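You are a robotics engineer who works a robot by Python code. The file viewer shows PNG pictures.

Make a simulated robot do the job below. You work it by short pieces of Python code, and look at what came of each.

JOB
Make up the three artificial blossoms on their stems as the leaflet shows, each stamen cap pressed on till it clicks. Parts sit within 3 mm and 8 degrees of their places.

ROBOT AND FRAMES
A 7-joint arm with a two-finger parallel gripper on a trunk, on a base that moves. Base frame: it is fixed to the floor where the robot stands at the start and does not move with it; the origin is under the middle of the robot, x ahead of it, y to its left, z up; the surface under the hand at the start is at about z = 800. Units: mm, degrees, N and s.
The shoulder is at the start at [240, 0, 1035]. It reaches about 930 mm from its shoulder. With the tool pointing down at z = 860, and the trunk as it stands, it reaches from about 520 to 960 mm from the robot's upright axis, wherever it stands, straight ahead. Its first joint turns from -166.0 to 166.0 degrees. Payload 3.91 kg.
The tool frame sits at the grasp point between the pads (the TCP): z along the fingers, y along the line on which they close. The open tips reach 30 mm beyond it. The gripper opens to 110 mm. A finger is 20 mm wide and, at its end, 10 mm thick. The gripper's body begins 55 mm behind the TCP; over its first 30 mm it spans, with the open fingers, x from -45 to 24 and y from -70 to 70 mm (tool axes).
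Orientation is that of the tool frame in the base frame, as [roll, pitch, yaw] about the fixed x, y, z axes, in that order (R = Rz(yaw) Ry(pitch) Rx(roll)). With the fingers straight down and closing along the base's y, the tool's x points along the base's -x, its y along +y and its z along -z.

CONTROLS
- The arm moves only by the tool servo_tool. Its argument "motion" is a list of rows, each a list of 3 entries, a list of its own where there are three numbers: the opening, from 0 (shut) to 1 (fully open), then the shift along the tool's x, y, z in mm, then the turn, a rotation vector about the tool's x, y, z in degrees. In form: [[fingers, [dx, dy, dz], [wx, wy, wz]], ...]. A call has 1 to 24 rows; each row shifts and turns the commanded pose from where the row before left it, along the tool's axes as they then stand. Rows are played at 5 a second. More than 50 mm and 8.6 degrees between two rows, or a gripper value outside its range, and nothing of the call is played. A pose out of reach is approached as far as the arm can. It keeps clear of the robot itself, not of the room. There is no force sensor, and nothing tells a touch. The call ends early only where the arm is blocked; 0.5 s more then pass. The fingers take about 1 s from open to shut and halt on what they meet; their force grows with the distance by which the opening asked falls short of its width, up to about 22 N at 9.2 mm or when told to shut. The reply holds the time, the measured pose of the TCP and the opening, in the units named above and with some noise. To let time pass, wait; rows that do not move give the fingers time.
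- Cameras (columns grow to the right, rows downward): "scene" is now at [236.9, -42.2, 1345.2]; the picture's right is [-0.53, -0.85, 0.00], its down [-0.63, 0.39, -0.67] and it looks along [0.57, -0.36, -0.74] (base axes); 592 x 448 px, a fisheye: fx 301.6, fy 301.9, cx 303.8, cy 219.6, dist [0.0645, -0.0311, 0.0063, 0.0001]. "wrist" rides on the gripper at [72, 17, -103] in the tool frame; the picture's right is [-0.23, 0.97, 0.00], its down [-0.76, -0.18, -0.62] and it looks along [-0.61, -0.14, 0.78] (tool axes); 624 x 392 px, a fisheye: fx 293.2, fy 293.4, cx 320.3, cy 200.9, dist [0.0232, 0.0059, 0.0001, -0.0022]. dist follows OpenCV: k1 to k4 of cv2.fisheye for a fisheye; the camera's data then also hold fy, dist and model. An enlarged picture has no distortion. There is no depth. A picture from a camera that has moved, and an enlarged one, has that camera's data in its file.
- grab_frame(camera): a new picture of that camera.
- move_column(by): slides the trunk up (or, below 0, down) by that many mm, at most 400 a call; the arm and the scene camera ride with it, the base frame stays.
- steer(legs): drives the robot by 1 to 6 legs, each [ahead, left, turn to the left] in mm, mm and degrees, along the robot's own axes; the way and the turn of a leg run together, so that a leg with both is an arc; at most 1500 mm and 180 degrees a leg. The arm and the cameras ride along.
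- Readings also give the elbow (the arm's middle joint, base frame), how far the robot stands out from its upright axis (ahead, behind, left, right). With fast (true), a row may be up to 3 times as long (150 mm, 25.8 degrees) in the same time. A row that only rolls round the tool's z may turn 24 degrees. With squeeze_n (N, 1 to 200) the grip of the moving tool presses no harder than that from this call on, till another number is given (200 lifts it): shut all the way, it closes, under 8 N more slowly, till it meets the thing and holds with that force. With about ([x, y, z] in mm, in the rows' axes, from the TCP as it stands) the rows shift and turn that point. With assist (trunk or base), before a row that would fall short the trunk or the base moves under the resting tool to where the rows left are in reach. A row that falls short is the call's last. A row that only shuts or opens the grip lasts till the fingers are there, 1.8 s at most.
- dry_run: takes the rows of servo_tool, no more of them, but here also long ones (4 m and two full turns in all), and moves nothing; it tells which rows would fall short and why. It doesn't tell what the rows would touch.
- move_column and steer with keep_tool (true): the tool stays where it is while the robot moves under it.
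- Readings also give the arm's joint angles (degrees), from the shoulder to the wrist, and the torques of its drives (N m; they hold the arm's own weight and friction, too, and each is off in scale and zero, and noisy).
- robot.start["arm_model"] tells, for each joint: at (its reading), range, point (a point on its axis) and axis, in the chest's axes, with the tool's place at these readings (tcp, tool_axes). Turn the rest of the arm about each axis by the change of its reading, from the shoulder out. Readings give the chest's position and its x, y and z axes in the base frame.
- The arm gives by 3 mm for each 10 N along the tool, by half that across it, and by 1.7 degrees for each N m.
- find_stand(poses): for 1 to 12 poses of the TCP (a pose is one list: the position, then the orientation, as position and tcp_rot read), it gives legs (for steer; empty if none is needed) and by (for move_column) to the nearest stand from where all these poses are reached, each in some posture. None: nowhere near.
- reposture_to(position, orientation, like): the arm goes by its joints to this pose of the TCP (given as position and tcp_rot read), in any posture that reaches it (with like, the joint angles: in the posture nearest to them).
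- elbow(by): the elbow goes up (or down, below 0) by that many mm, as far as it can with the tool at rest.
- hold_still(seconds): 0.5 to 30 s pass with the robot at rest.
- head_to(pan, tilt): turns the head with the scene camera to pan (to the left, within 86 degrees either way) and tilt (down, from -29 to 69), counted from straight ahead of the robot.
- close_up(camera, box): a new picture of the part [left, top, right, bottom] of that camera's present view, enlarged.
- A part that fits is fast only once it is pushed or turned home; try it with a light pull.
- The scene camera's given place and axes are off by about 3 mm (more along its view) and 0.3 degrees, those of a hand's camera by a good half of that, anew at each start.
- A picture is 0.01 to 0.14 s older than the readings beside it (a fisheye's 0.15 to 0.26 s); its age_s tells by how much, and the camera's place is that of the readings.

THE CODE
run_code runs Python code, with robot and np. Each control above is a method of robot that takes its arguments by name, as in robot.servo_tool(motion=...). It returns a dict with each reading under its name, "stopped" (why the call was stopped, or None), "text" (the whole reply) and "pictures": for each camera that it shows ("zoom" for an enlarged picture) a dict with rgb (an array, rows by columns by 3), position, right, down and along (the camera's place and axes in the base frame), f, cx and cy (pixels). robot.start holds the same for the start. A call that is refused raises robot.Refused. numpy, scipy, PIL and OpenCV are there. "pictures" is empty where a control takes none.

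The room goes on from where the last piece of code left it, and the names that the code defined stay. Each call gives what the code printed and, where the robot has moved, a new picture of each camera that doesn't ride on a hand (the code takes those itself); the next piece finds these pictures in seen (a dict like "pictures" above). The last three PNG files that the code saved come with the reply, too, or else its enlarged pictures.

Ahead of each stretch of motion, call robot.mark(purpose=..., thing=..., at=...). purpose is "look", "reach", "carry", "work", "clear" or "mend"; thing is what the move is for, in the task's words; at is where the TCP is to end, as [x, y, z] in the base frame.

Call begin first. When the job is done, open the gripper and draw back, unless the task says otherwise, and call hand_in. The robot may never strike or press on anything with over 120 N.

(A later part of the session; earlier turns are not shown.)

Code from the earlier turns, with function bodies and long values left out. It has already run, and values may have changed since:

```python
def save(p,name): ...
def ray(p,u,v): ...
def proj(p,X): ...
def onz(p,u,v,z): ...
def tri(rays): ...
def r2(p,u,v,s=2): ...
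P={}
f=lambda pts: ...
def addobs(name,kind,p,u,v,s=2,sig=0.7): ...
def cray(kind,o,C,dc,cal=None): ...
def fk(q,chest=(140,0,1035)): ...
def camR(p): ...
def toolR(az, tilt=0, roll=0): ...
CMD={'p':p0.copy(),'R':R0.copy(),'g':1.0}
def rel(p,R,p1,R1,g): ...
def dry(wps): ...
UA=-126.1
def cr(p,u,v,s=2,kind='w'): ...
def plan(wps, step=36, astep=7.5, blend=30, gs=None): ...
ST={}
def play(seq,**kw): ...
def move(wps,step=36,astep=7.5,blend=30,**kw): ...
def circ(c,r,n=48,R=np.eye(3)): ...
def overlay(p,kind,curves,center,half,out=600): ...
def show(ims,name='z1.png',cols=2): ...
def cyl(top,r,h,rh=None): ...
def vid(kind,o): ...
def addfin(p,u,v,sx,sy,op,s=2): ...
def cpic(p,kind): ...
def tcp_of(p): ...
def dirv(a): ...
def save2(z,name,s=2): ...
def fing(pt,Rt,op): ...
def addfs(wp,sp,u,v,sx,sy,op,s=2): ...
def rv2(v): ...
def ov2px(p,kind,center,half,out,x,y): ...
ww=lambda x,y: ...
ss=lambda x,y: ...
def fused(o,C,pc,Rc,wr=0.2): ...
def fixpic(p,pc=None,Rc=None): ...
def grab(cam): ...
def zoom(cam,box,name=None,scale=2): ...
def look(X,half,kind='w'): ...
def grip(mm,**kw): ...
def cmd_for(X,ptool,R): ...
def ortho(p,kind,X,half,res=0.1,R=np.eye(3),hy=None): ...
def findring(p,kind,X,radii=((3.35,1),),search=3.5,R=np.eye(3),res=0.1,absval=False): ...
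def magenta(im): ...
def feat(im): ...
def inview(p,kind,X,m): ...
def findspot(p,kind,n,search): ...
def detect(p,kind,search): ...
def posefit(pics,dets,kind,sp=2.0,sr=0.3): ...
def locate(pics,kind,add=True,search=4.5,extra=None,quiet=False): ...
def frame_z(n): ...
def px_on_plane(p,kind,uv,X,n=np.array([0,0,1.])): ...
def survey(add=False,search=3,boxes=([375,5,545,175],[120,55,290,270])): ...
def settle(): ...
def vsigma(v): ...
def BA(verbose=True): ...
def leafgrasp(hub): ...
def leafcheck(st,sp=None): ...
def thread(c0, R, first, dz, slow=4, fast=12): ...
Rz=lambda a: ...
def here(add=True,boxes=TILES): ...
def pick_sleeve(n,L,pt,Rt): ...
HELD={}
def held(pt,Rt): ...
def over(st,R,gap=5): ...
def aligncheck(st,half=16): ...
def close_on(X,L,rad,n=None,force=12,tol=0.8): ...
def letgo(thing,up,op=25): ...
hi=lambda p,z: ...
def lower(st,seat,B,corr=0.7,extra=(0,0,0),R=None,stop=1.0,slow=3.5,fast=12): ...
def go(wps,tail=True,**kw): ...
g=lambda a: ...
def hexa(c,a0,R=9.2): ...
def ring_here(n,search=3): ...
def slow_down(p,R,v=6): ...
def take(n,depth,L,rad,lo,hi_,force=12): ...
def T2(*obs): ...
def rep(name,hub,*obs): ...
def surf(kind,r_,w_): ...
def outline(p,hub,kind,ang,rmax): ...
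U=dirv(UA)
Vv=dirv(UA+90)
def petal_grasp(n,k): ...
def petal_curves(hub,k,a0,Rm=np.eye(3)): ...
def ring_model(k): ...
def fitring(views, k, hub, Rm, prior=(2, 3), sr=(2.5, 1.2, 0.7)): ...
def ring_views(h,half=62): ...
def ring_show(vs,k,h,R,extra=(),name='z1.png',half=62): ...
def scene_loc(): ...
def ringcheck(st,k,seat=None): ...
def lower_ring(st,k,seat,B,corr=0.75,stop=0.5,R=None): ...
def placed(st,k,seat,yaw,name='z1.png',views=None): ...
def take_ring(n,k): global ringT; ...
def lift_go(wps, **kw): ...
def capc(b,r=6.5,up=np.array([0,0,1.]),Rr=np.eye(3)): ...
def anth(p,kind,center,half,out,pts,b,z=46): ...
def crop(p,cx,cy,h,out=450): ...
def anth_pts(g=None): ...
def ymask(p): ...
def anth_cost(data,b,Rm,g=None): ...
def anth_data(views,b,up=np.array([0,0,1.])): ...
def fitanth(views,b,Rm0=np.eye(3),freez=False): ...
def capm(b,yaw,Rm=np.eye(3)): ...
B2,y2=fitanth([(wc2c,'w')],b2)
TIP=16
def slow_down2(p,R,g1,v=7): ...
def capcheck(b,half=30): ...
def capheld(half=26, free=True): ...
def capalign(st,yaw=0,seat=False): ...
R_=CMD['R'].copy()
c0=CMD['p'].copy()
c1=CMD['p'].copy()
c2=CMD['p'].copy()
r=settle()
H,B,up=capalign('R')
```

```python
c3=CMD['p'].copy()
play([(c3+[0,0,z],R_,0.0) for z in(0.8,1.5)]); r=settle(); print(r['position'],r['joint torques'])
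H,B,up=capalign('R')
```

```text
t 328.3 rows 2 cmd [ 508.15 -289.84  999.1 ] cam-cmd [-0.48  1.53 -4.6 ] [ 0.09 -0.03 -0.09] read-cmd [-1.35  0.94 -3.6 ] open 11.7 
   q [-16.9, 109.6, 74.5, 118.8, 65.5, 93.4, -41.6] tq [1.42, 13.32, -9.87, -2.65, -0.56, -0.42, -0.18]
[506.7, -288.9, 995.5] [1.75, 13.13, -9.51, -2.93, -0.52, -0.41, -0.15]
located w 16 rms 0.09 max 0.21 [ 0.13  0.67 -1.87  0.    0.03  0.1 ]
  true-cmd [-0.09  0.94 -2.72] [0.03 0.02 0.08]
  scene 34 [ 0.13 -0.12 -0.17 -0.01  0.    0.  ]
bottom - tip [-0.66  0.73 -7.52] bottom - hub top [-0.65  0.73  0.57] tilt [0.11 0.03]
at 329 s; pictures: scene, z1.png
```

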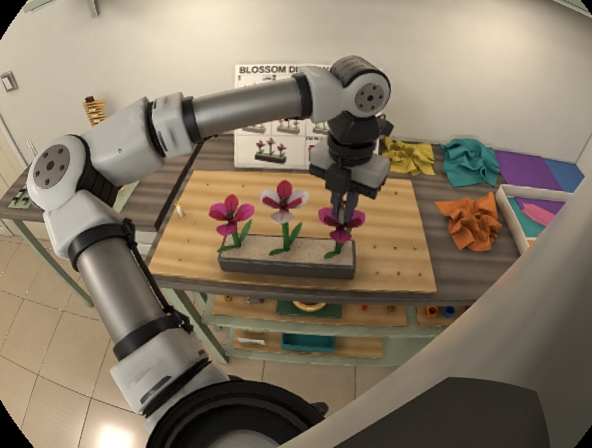

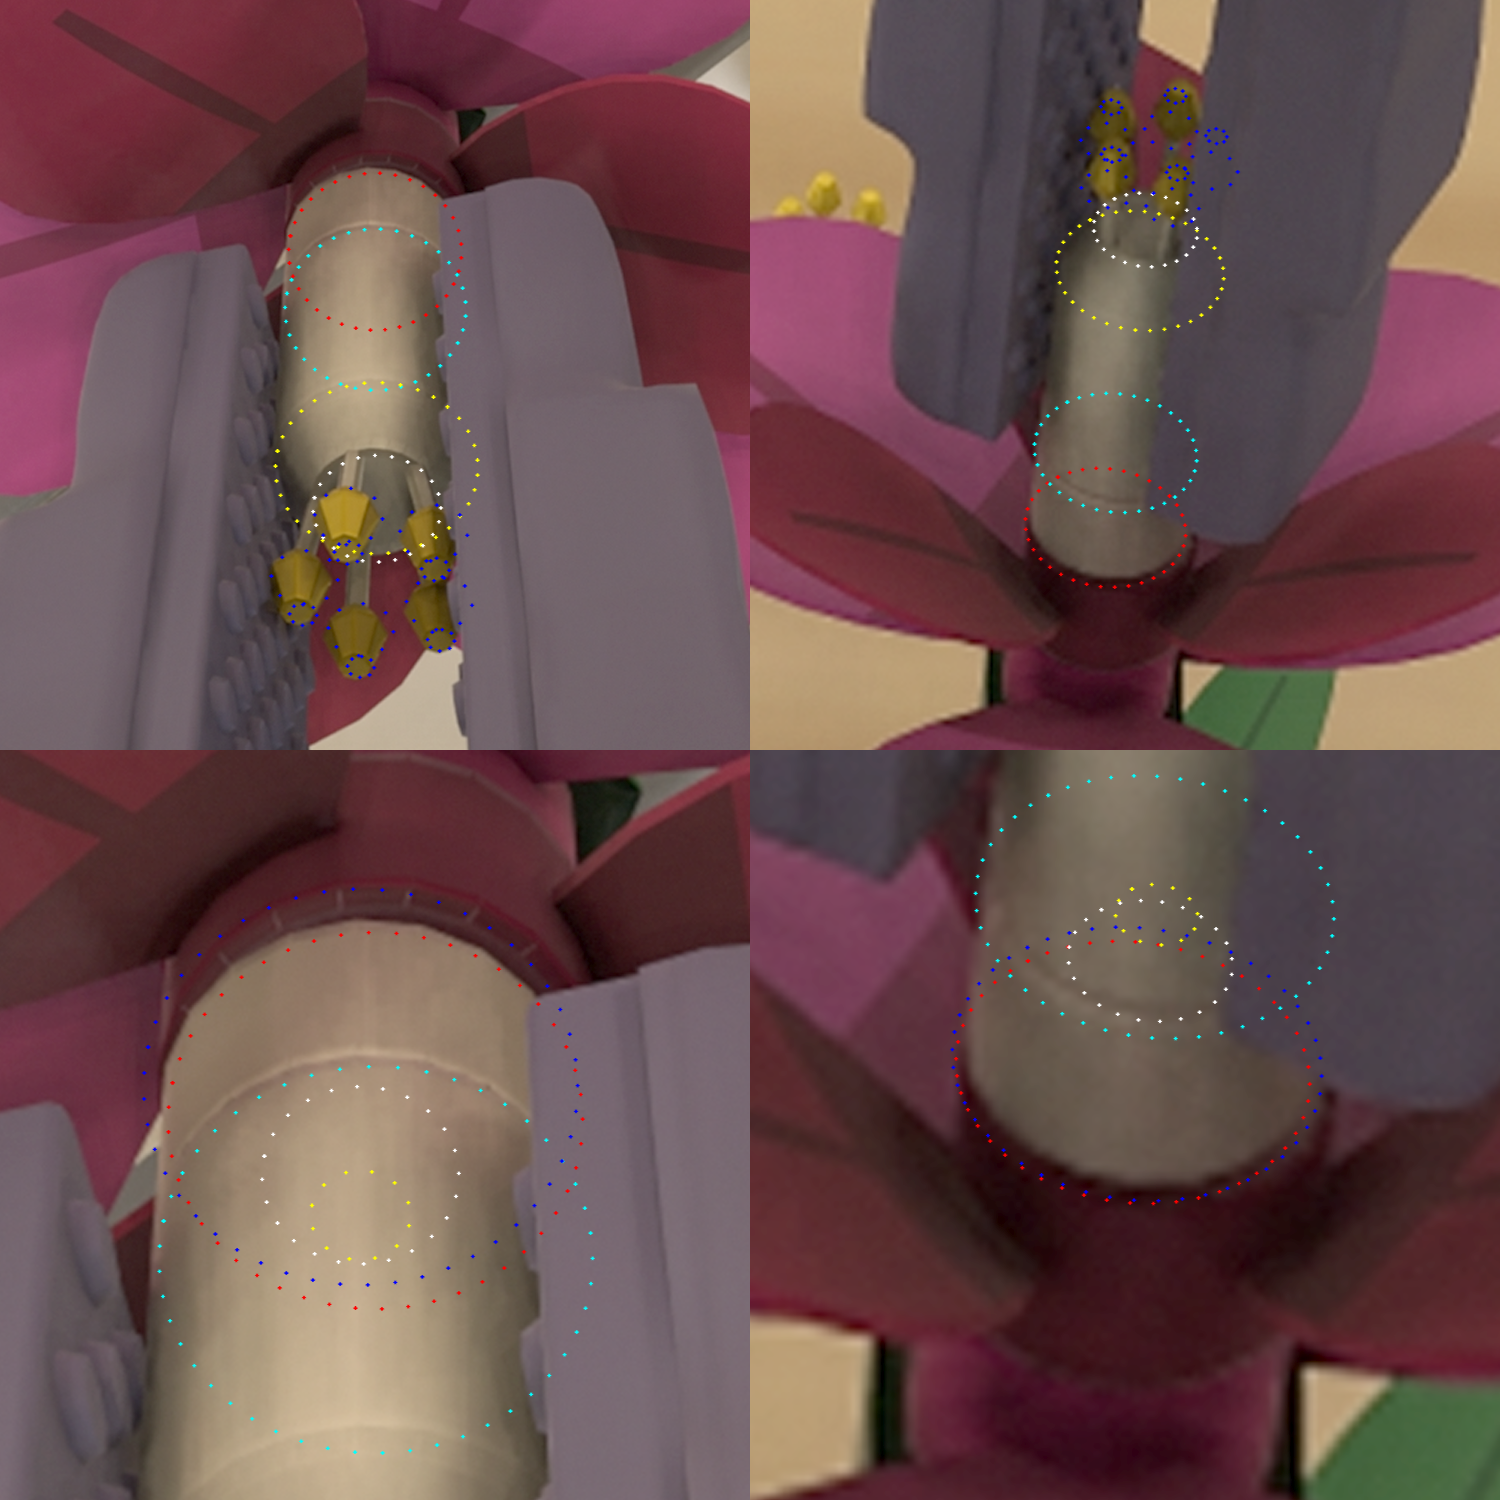

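```python
letgo('stamen cap on the right stem',50,28)
RG2=toolR(UA+90); B2[2]=809.4
g2=cmd_for(B2+[0,0,TIP+0.5],[0,0,30],RG2); hov=g2+[0,0,42]; c=CMD['p'].copy()
wps=[(hi(c,1056),R_,28),(hi(hov,1040),RG2,34),(hov+[0,0,5],RG2,34)]
print(dry([w[:2] for w in wps]+[(g2,RG2)]))
seq=plan(wps,blend=20); seq+=[(hov+[0,0,z],RG2,34/110) for z in(2,0.6,0)]
for p_,R1,g_ in seq: print(np.round(p_),'uv',np.round([(p_-P['stemM'])@U,(p_-P['stemM'])@Vv]),round(np.degrees(np.arctan2(R1[1,0],R1[0,0]))-UA))
```

```text
t 329.6 rows 1 cmd [ 508.15 -289.84  999.1 ] cam-cmd [-0.37 -0.18 -1.72] [ 0.15  0.   -0.06] read-cmd [-1.05  2.54 -1.5 ] open 27.4 
   q [-16.8, 109.7, 74.3, 118.6, 65.2, 93.6, -41.6] tq [0.33, 12.04, -7.73, -3.19, 0.0, 0.01, -0.13]
every row is in reach
[ 508. -290. 1013.] uv [102.   1.] 62
[ 508. -290. 1040.] uv [102.   1.] 62
[ 528. -300. 1053.] uv [99. 22.] 67
[ 557. -315. 1049.] uv [94. 56.] 74
[ 587. -331. 1045.] uv [89. 89.] 81
[ 615. -346. 1040.] uv [ 84. 120.] 88
[ 625. -350. 1012.] uv [ 83. 131.] 90
[ 625. -350.  978.] uv [ 83. 131.] 90
[ 625. -350.  944.] uv [ 83. 131.] 90
[ 625. -350.  917.] uv [ 83. 131.] 90
[ 625. -350.  903.] uv [ 83. 131.] 90
[ 625. -350.  900.] uv [ 83. 131.] 90
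[ 625. -350.  899.] uv [ 83. 131.] 90
[ 625. -350.  898.] uv [ 83. 131.] 90
at 330 s; pictures: scene
```

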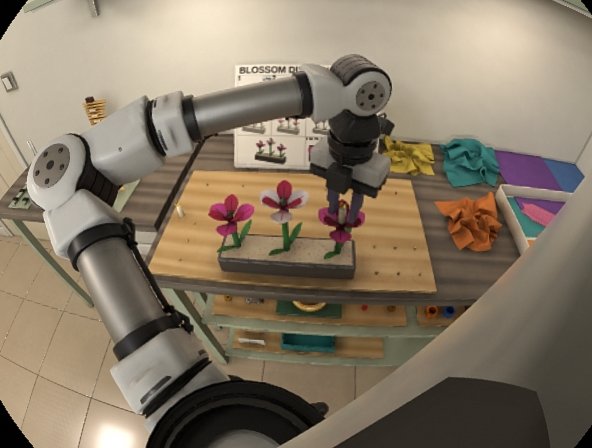

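```python
pt,Rt=here(add=False)
X=pt+Rt@[0,0,-100]; s=look(X,150,'s')
def rect(z,x0,x1,y):
    pts=[[x0,yy,z] for yy in np.linspace(-y,y,15)]+[[x1,yy,z] for yy in np.linspace(-y,y,15)]+[[xx,sy*y,z] for sy in(-1,1) for xx in np.linspace(x0,x1,8)]
    return pt+np.array(pts)@Rt.T
cv=[rect(-55,-45,24,70),rect(-85,-45,24,70),rect(-120,-45,24,70),circ(pt+Rt@[0,0,-160],45)]
Bc=P['stemRb']+[0,0,91.5]; w=look(Bc+[0,0,20],30); s2=look(Bc+[0,0,20],34,'s')
Bn,y=fitanth([(w,'w'),(s2,'s')],Bc,freez=True); print('cap bottom - hub top',Bn-P['stemRb']-[0,0,91])
show([overlay(s,'s',cv,X,140,900),overlay(s2,'s',capm(Bn,y),Bc+[0,0,20],32,900)])
```

```text
located w 16 rms 0.1 max 0.21 [-1.04  0.32 -0.03  0.05  0.04  0.08]
  true-cmd [-1.22  0.32 -0.24] [0.1  0.04 0.06]
anthers: shift [-0.02  0.26] dz 0.79 yaw -1.5 cost 0.040
cap bottom - hub top [-0.02  0.26  1.29]
at 330 s; pictures: z1.png
```

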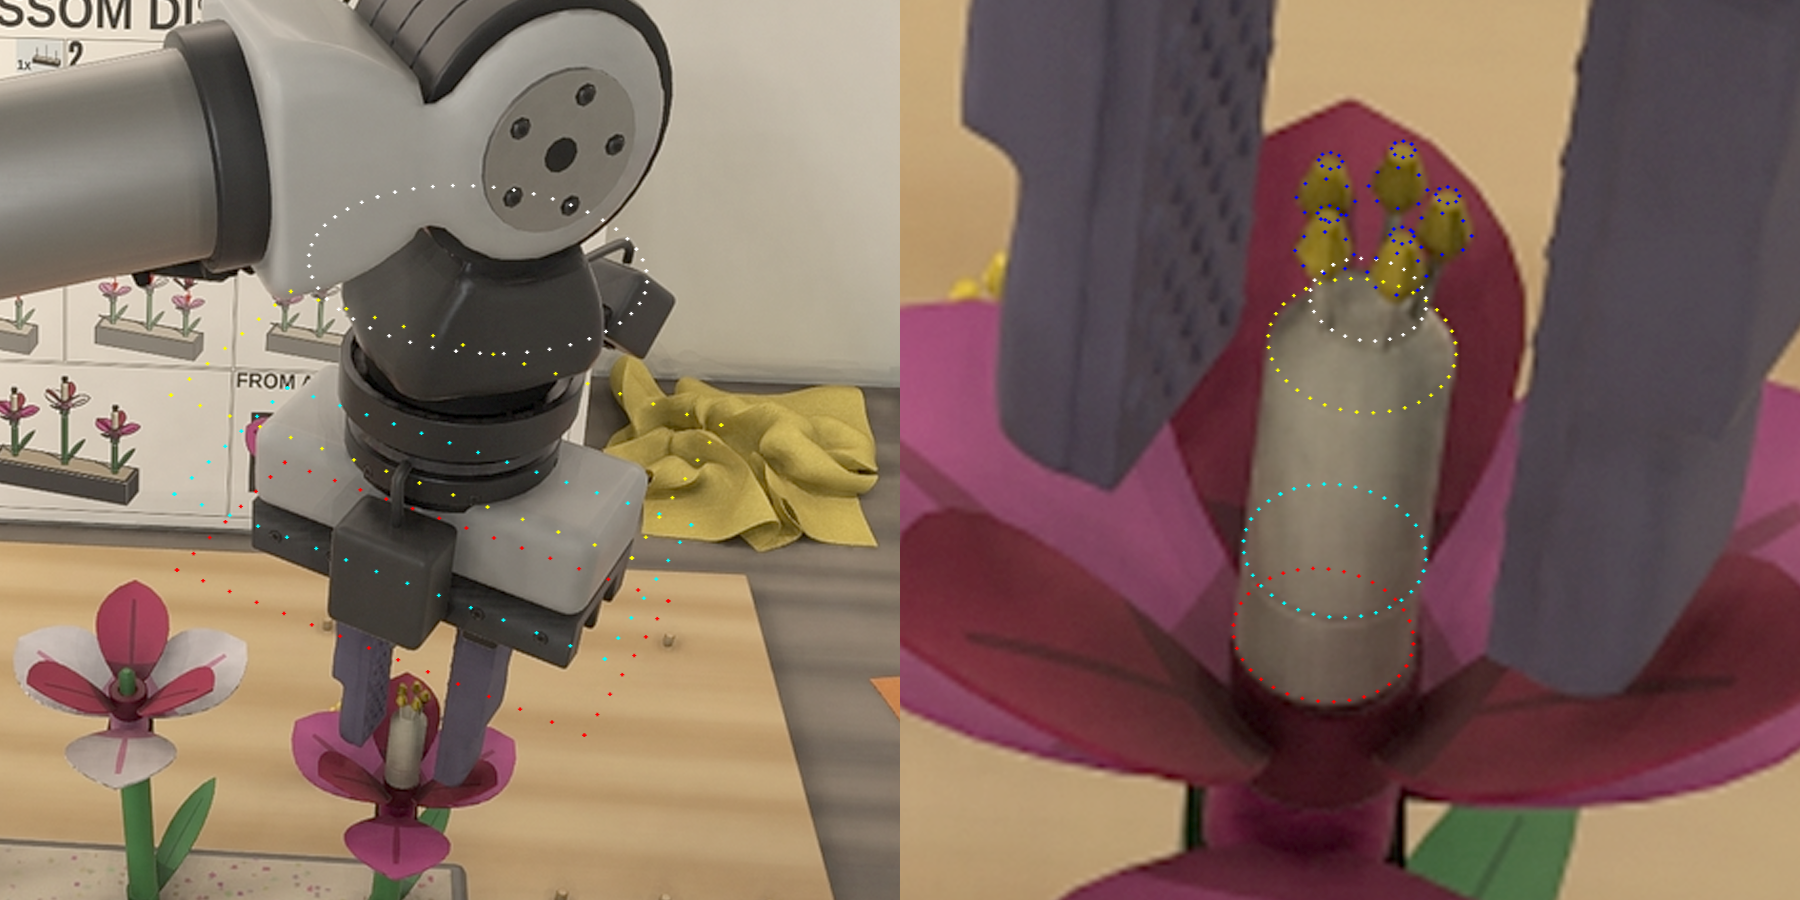

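```python
robot.mark(purpose='reach',thing='stamen cap for the middle blossom',at=g2.tolist())
play(seq); settle(); ST['V']=np.zeros(6)
def capcheck(b,half=30,scene=True):
    pt,Rt=here(add=False); scene_loc()
    w=look(b+[0,0,25],half*1.15); s=look(b+[0,0,25],half*1.15,'s'); ST.update(wv=w,sv=s)
    Bn,y=fitanth([(w,'w'),(s,'s')] if scene else [(w,'w')],b,freez=scene)
    print('cap bottom in tool',Rt.T@(Bn-pt))
    cv=capm(Bn,y)+fing(pt,Rt,ST['r']['opening'])
    show([overlay(w,'w',cv,b+[0,0,25],half,850),overlay(s,'s',cv,b+[0,0,25],half,850)]); return Bn,y
B2n,y2=capcheck(B2,scene=False)
```

```text
t 332.5 rows 14 cmd [ 624.72 -350.48  898.21] cam-cmd [-0.22 -2.19 -0.4 ] [-0.01 -0.07 -0.12] read-cmd [-0.82 -0.82 -1.31] open 33.9 
   q [-7.2, 104.8, 92.8, 98.2, 75.7, 85.1, -53.9] tq [0.49, 16.04, -8.28, -1.4, 0.11, -0.09, -0.18]
no landmarks
  true-cmd [ 0.03 -0.44 -0.06] [-0.01 -0.03 -0.04]
  scene 34 [ 0.15 -0.06 -0.22 -0.01  0.    0.  ]
anthers: shift [0.42 1.03] dz -0.00 yaw 29.8 cost 0.014
cap bottom in tool [-0.59 -1.41 88.44]
at 333 s; pictures: scene, z1.png
```

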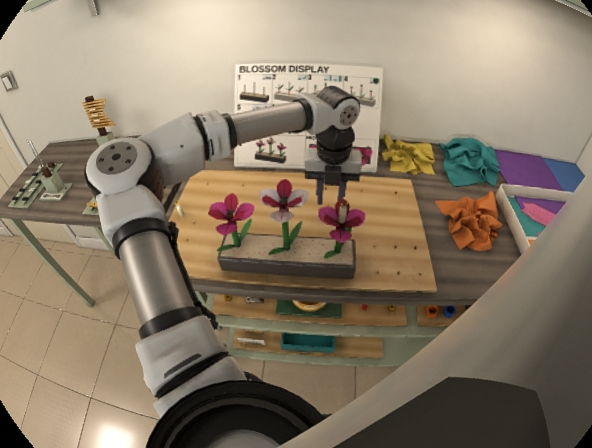

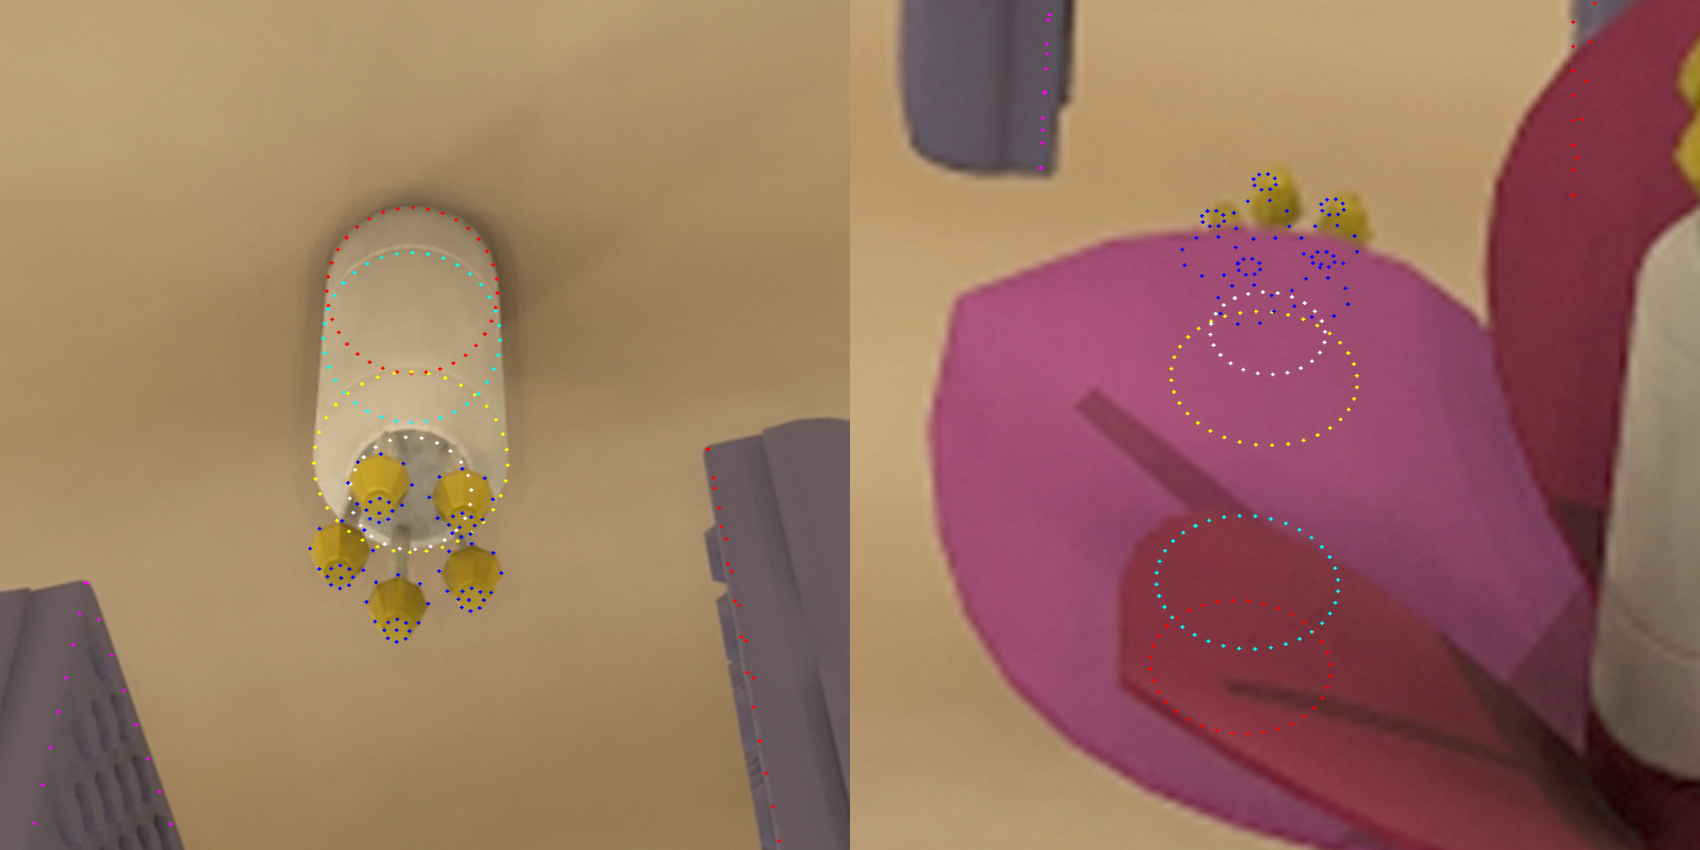

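```python
Rt=ST['Rt']; g2b=g2+Rt@[-0.3,-0.7,0]
slow_down2(g2b,RG2,26)
B2m,y2=capcheck(B2n,scene=False)
```

```text
t 335.2 rows 8 cmd [ 624.89 -349.74  856.21] cam-cmd [-1.77 -1.66 -1.28] [-0.08  0.03 -0.12] read-cmd [-0.59 -1.66 -1.11] open 25.5 
   q [-6.8, 101.9, 96.4, 99.1, 79.2, 81.8, -54.7] tq [0.36, 17.27, -9.02, -0.97, 0.05, -0.06, -0.19]
no landmarks
  true-cmd [-0.27 -0.33 -0.18] [-0.03  0.   -0.04]
  scene 34 [ 0.05 -0.03 -0.11 -0.01  0.    0.  ]
anthers: shift [-0.61  0.49] dz 0.00 yaw 29.7 cost 0.015
cap bottom in tool [-0.74 -0.86 46.32]
at 336 s; pictures: scene, z1.png
```

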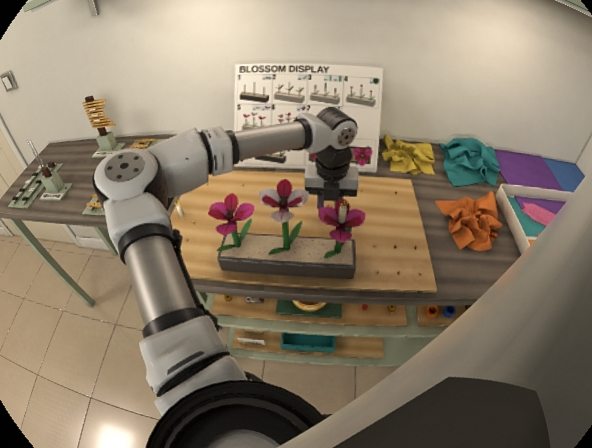

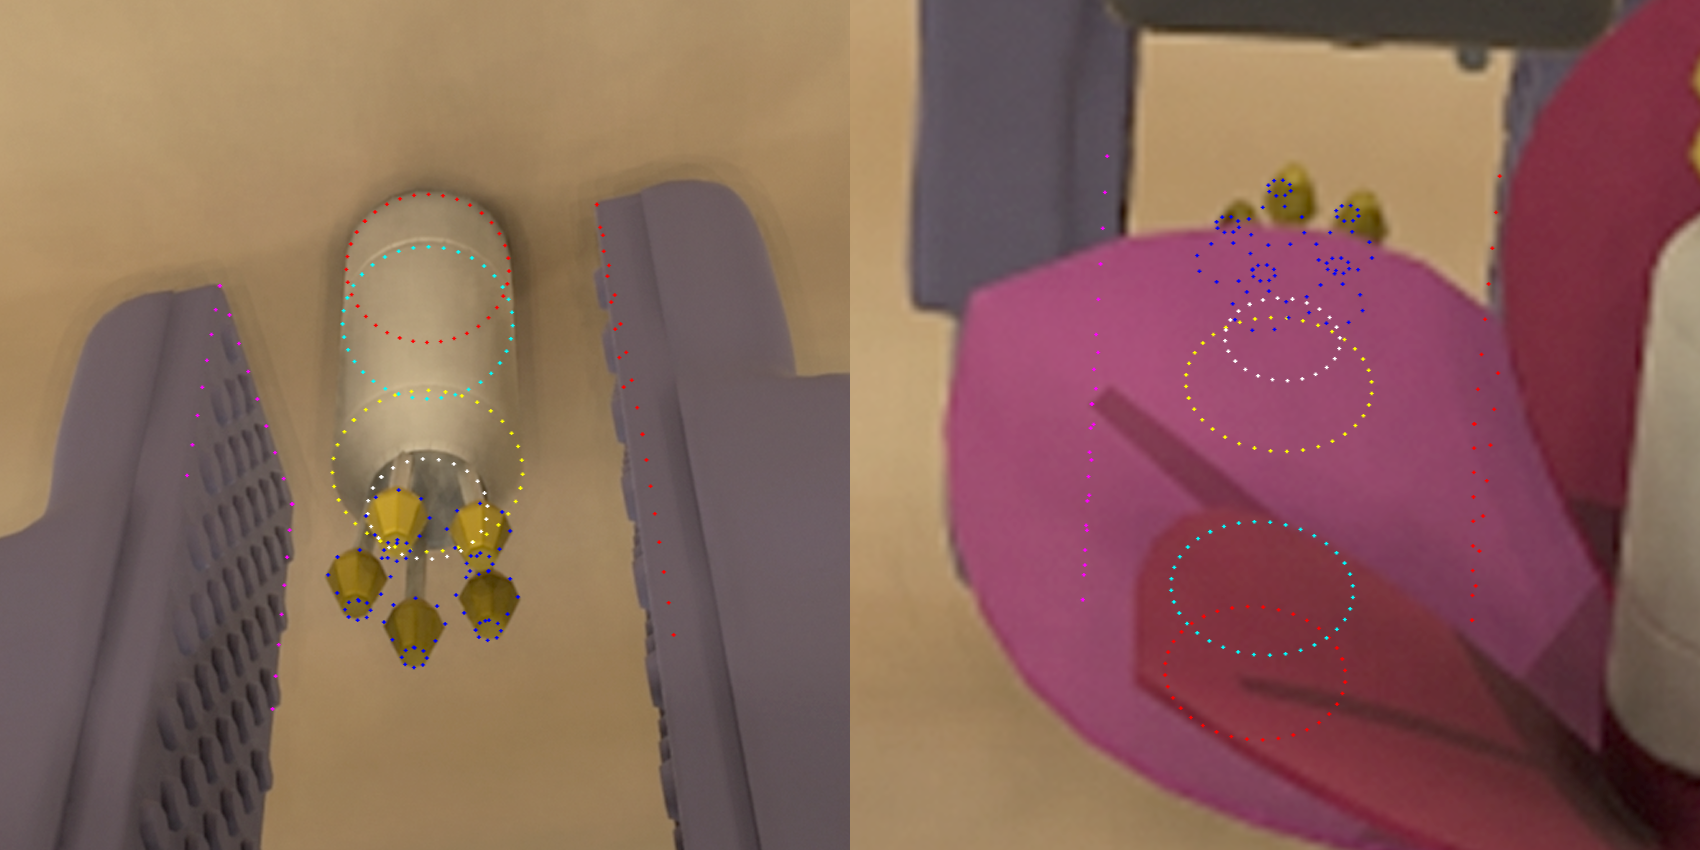

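```python
close_on(B2m+[0,0,30],30,6.5,force=200); settle()
pt,Rt,H,B,up,w=capheld()
show([overlay(w,'w',capm(B,y2),B+22*up,22,850)],cols=1)
RP2=toolR(UA+90-29.7); tg=over('M',RP2,5); c=CMD['p'].copy()
wps=[(hi(c,1000),RG2,None),(hi(c*0.8+tg*0.2,1076),toolR(UA+78),None),(hi(tg,1080),RP2,None),(tg,RP2,None)]
print(dry([w_[:2] for w_ in wps]+[(tg-[0,0,22],RP2)]))
for p_,R1,g_ in plan(wps,blend=25): print(np.round(p_),'bottom z',round(p_[2]-46),'uv',np.round([(p_-P['stemM'])@U,(p_-P['stemM'])@Vv]),round(np.degrees(np.arctan2(R1[1,0],R1[0,0]))-UA))
```

```text
top in tool [-0.73 -0.85 16.32]
t 336.7 rows 2 cmd [ 625.31 -349.16  856.21] cam-cmd [-1.32 -1.1  -0.08] [ 0.03 -0.1  -0.16] read-cmd [-0.21 -1.84 -1.51] open 11.5 
   q [-7.0, 101.9, 96.4, 99.2, 79.2, 81.8, -54.6] tq [0.5, 16.71, -8.82, -1.62, 0.06, -0.02, -0.13]
no landmarks
  true-cmd [-0.19 -0.22  0.05] [ 0.01 -0.04 -0.06]
every row is in reach
[ 625. -349.  870.] bottom z 824 uv [ 81. 130.] 90
[ 625. -349.  898.] bottom z 852 uv [ 81. 130.] 90
[ 625. -349.  933.] bottom z 887 uv [ 81. 130.] 90
[ 625. -349.  968.] bottom z 922 uv [ 81. 130.] 90
[ 624. -346. 1003.] bottom z 957 uv [ 80. 128.] 89
[ 620. -336. 1036.] bottom z 990 uv [ 74. 118.] 84
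[ 614. -321. 1067.] bottom z 1021 uv [ 65. 105.] 79
[ 602. -291. 1077.] bottom z 1031 uv [48. 77.] 73
[ 589. -258. 1078.] bottom z 1032 uv [29. 47.] 68
[ 576. -226. 1079.] bottom z 1033 uv [11. 18.] 63
[ 568. -208. 1065.] bottom z 1019 uv [0. 1.] 60
[ 568. -208. 1051.] bottom z 1005 uv [0. 1.] 60
at 337 s; pictures: scene, z1.png
```

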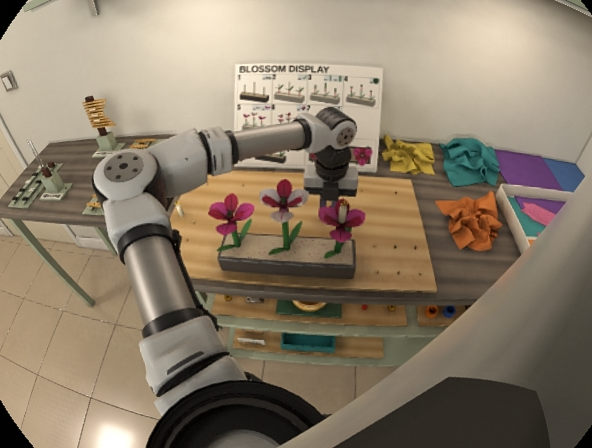

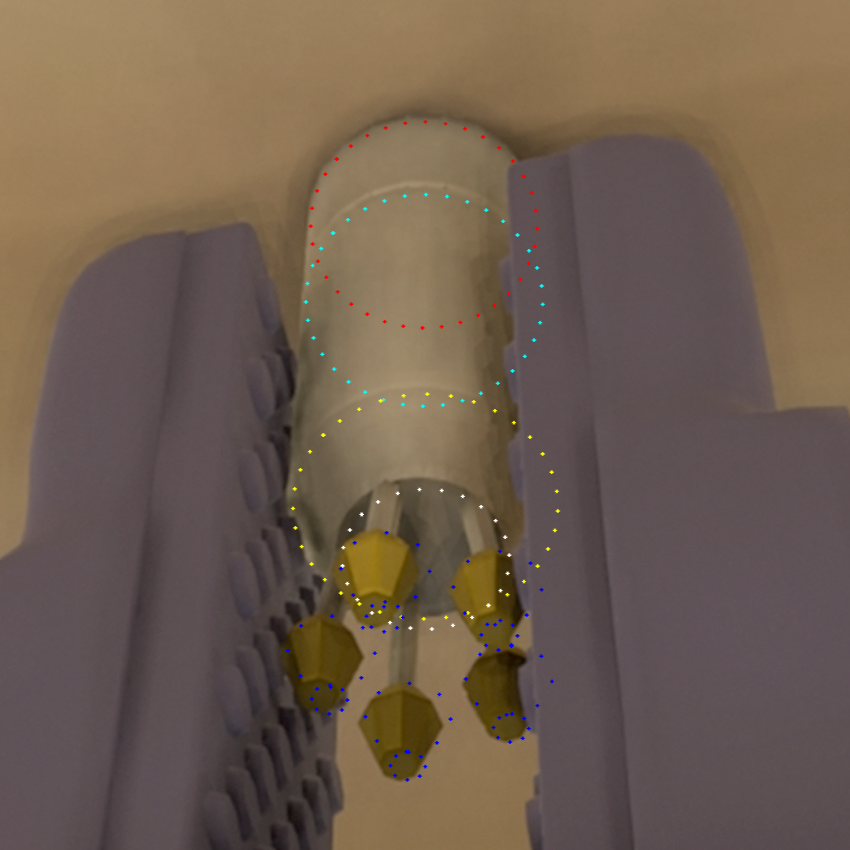

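```python
HELD['top']=HELD['top']+[0.4,-0.2,-0.4]
tg=over('M',RP2,5)
wps=[(hi(c,1000),RG2,None),(hi(c*0.8+tg*0.2,1076),toolR(UA+78),None),(hi(tg,1080),RP2,None),(tg,RP2,None)]
robot.mark(purpose='carry',thing='stamen cap for the middle blossom',at=(tg-[0,0,13]).tolist())
lift_go(wps,blend=25); ST['V']=np.zeros(6)
H,B,up=capalign('M')
```

```text
rows 17
t 340.9 rows 17 cmd [ 568.12 -207.24 1050.34] cam-cmd [-0.68  0.68 -1.02] [-0.04 -0.11 -0.23] read-cmd [-0.52 -0.86 -1.04] open 11.5 
   q [-30.3, 108.6, 66.2, 115.2, 62.5, 102.0, -25.8] tq [-0.01, 12.35, -7.58, -2.94, 0.1, -0.08, -0.15]
located w 10 rms 0.09 max 0.18 [-0.33 -0.43 -0.53 -0.05  0.03 -0.03]
  true-cmd [-0.41 -0.39 -0.7 ] [-0.06 -0.01 -0.1 ]
  scene 34 [ 0.13 -0.03 -0.24 -0.01 -0.    0.  ]
bottom - tip [-0.39 -0.43  4.3 ] bottom - hub top [-0.39 -0.43 12.69] tilt [-0.03  0.04]
at 341 s; pictures: scene, z1.png
```

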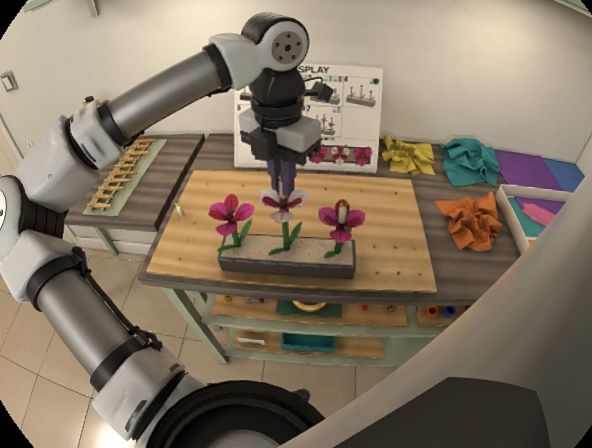

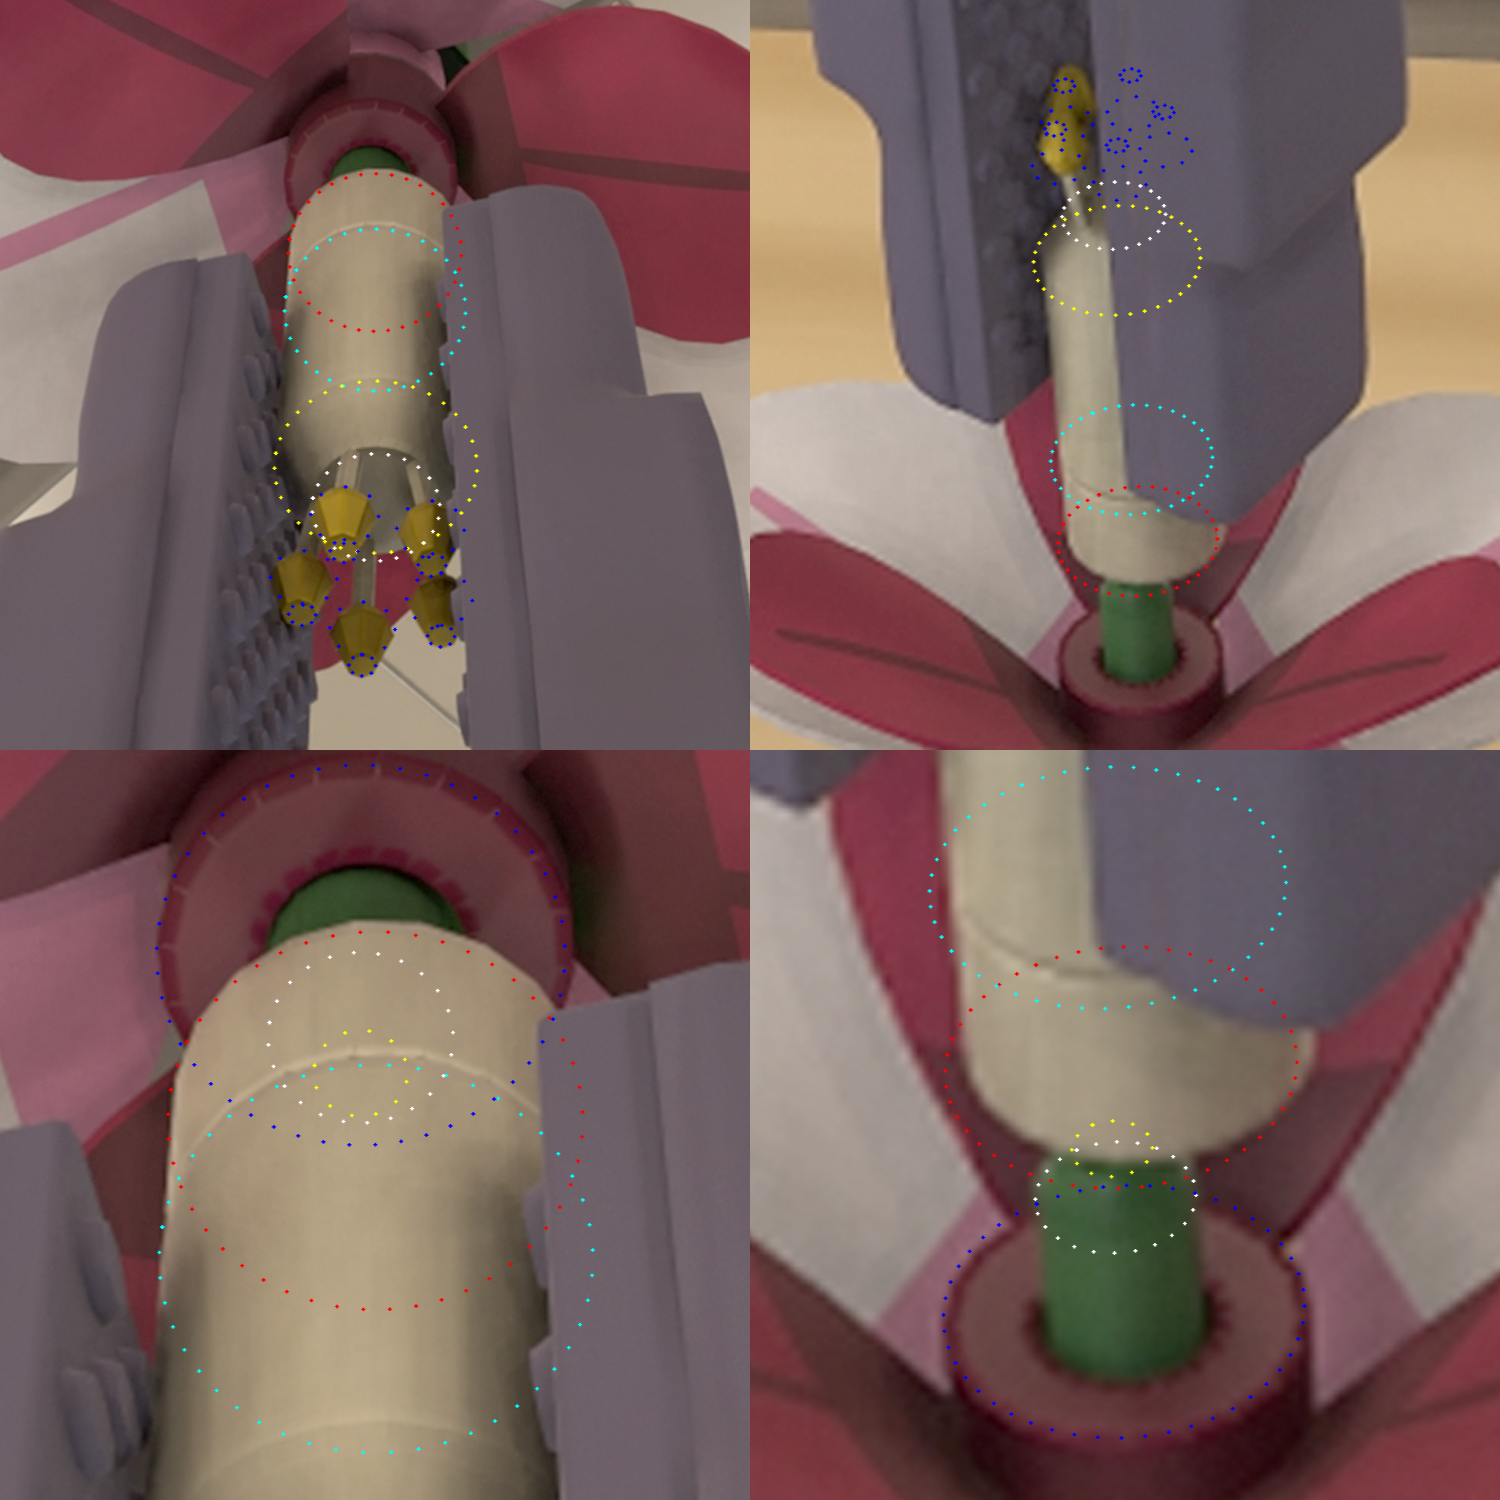

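```python
def rel3(X,ds,dw):
    A=[];b=[]
    for p,k,d in((ST['sv2'],'s',ds),(ST['wv2'],'w',dw)):
        q=cpic(p,k); A+=[q['right'],q['down']]; b+=list(d)
    x=np.linalg.lstsq(np.array(A),np.array(b),rcond=None)[0]; print('extra',x,'res',np.array(A)@x-b); return x
e=B-P['stemM']+rel3(B,(0.52,-1.15),(-0.1,-0.3)); print('cap bottom - tip',e)
R_=CMD['R'].copy(); c0=CMD['p']-e*[0.7,0.7,0]; dz=-(e[2]+7.1); print(dz,dry([(c0+[0,0,dz-7],R_)]))
```

```text
extra [ 0.35 -0.91  0.8 ] res [ 0.07  0.04 -0.07  0.04]
cap bottom - tip [-0.05 -1.34  5.09]
-12.192176852142271 every row is in reach
at 341 s; pictures: scene
```

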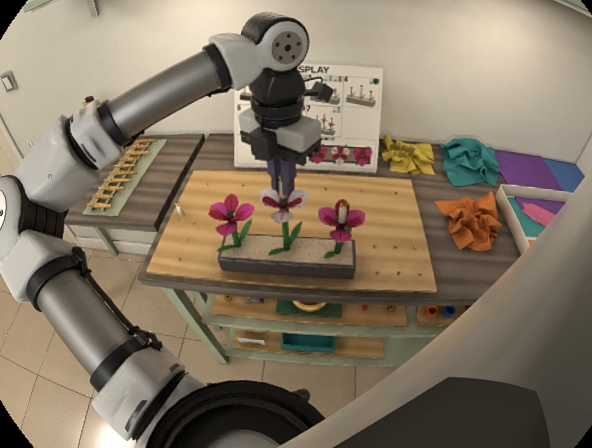

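```python
HELD['top']=HELD['top']+ST['Rt'].T@(e-(B-P['stemM']))
r=play(thread(c0,R_,e[2],dz+0.5,2.5,3)); settle()
H,B,up=capalign('M')
```

```text
t 343.0 rows 7 cmd [ 568.15 -206.3  1038.64] cam-cmd [-0.27  0.81 -0.31] [ 0.06 -0.12 -0.25] read-cmd [ 0.35  0.9  -0.44] open 11.5 
   q [-30.7, 107.8, 67.2, 116.2, 63.5, 101.2, -25.9] tq [0.3, 12.31, -7.3, -2.68, 0.11, -0.09, -0.21]
located w 10 rms 0.07 max 0.12 [-0.02 -0.42  0.13 -0.02 -0.01 -0.03]
  true-cmd [ 0.04 -0.33  0.14] [-0.   -0.04 -0.12]
  scene 34 [ 0.07 -0.04 -0.09 -0.    0.    0.  ]
bottom - tip [ 0.47 -0.29 -5.75] bottom - hub top [ 0.48 -0.3   2.64] tilt [-0.06 -0.02]
at 344 s; pictures: scene, z1.png
```

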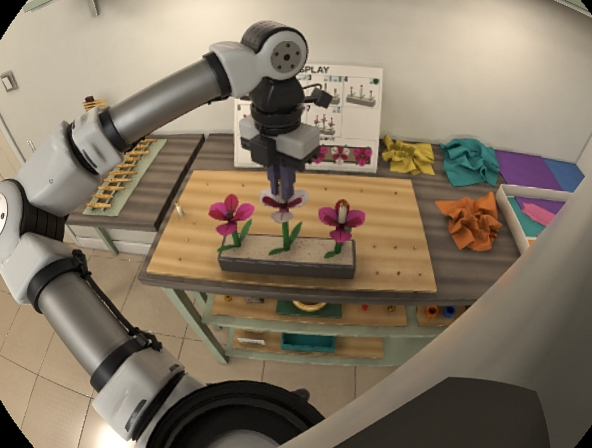

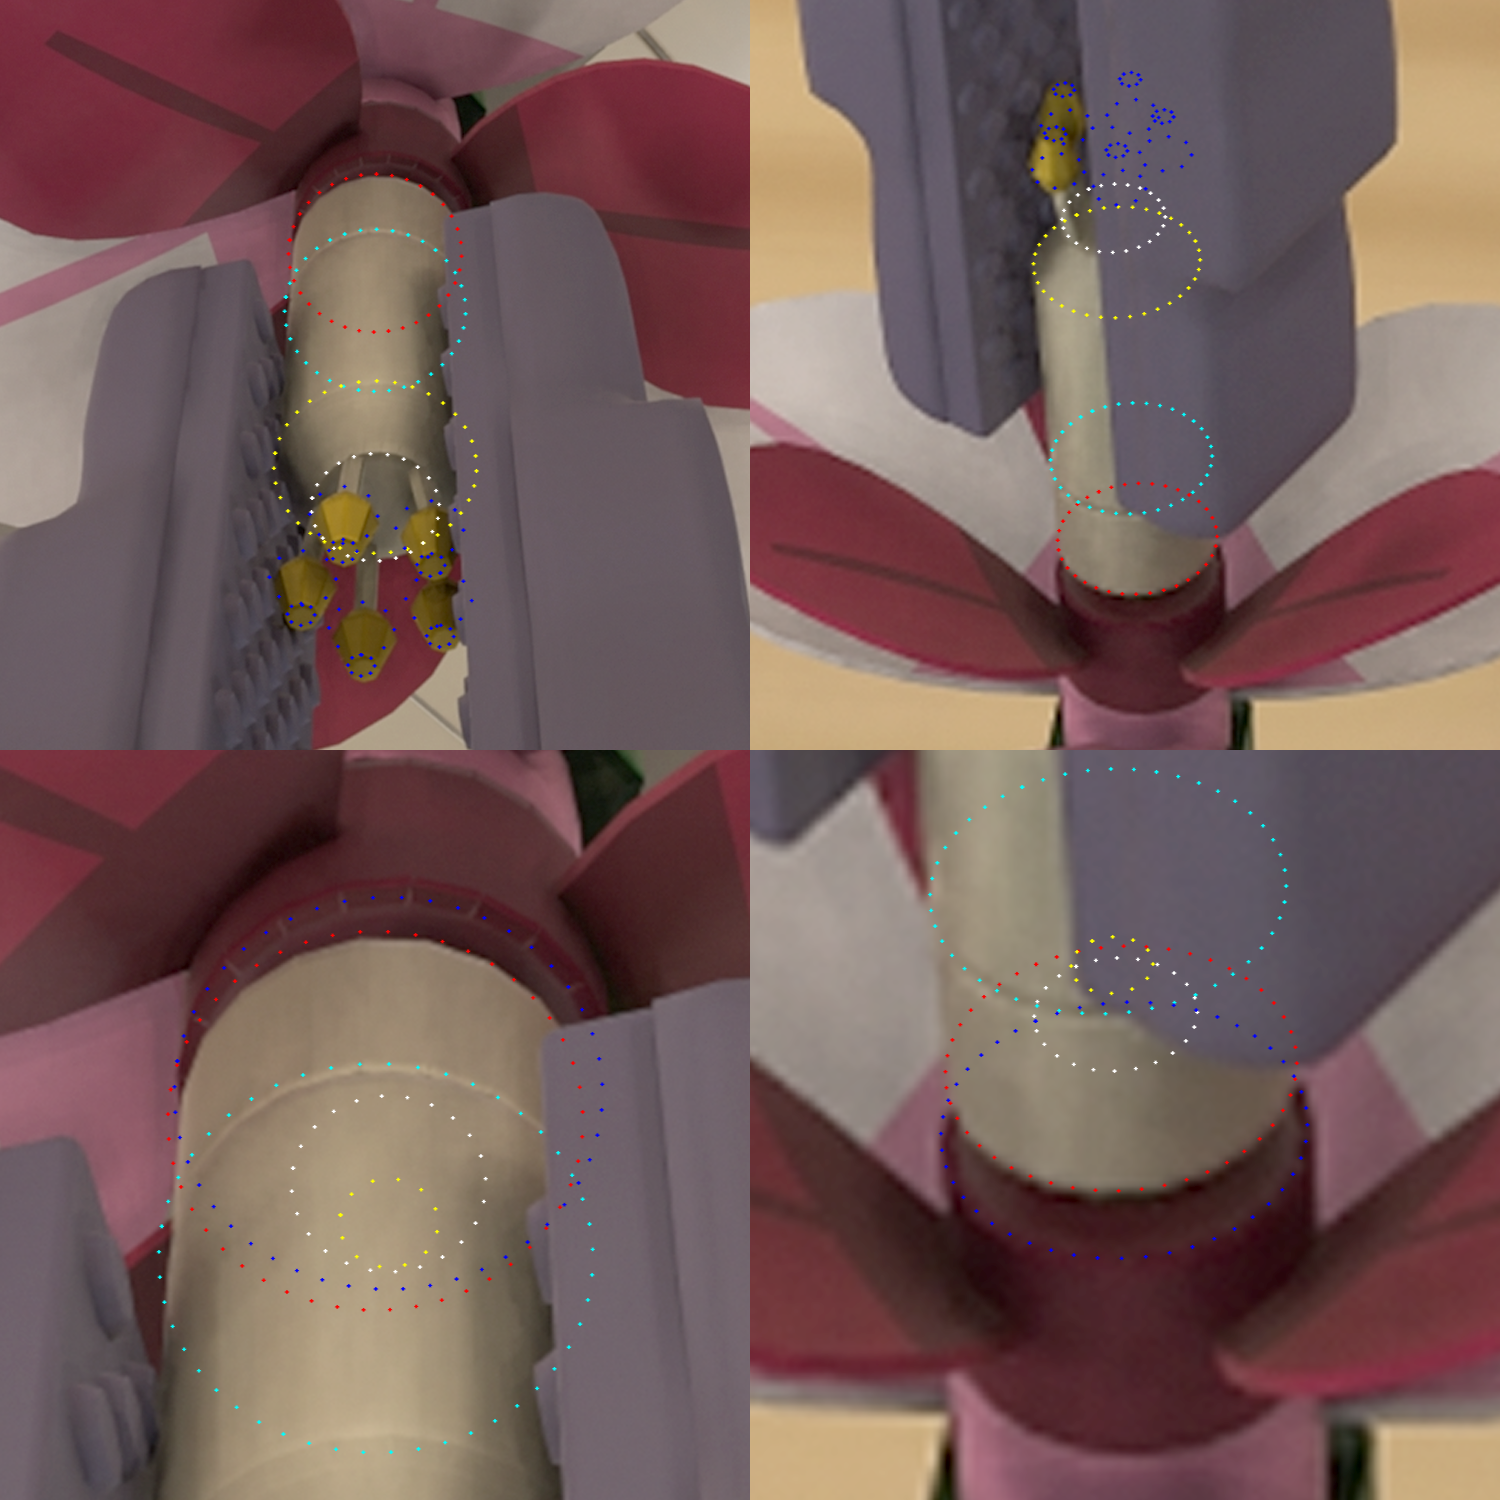

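```python
c0=CMD['p'].copy()
robot.mark(purpose='work',thing='stamen cap on the middle stem',at=(c0-[0,0,2]).tolist())
play([(c0-[0,0,z],R_,0.0) for z in(1.5,3.5,5.5,7.5,9.3)]); r=settle(); print(r['position'],r['joint torques'])
H,B,up=capalign('M')
```

```text
t 344.7 rows 5 cmd [ 568.15 -206.3  1029.34] cam-cmd [-2.32  0.13  5.87] [-0.32 -0.25 -0.26] read-cmd [-0.25  1.7   7.96] open 11.5 
   q [-30.9, 107.5, 67.4, 116.6, 63.9, 100.8, -25.8] tq [-0.07, 8.6, -1.11, 0.4, 0.15, 0.1, -0.16]
[567.8, -204.6, 1037.2] [-0.12, 9.06, -1.45, 0.23, 0.1, 0.24, -0.16]
located w 10 rms 0.1 max 0.19 [ 0.24 -0.68  5.96  0.01 -0.06 -0.03]
  true-cmd [-0.02 -0.66  7.2 ] [-0.12 -0.16 -0.12]
  scene 34 [-0.01 -0.06 -0.06 -0.01  0.   -0.  ]
bottom - tip [ 0.5  -0.71 -7.99] bottom - hub top [ 0.51 -0.71  0.4 ] tilt [-0.17  0.09]
at 345 s; pictures: scene, z1.png
```

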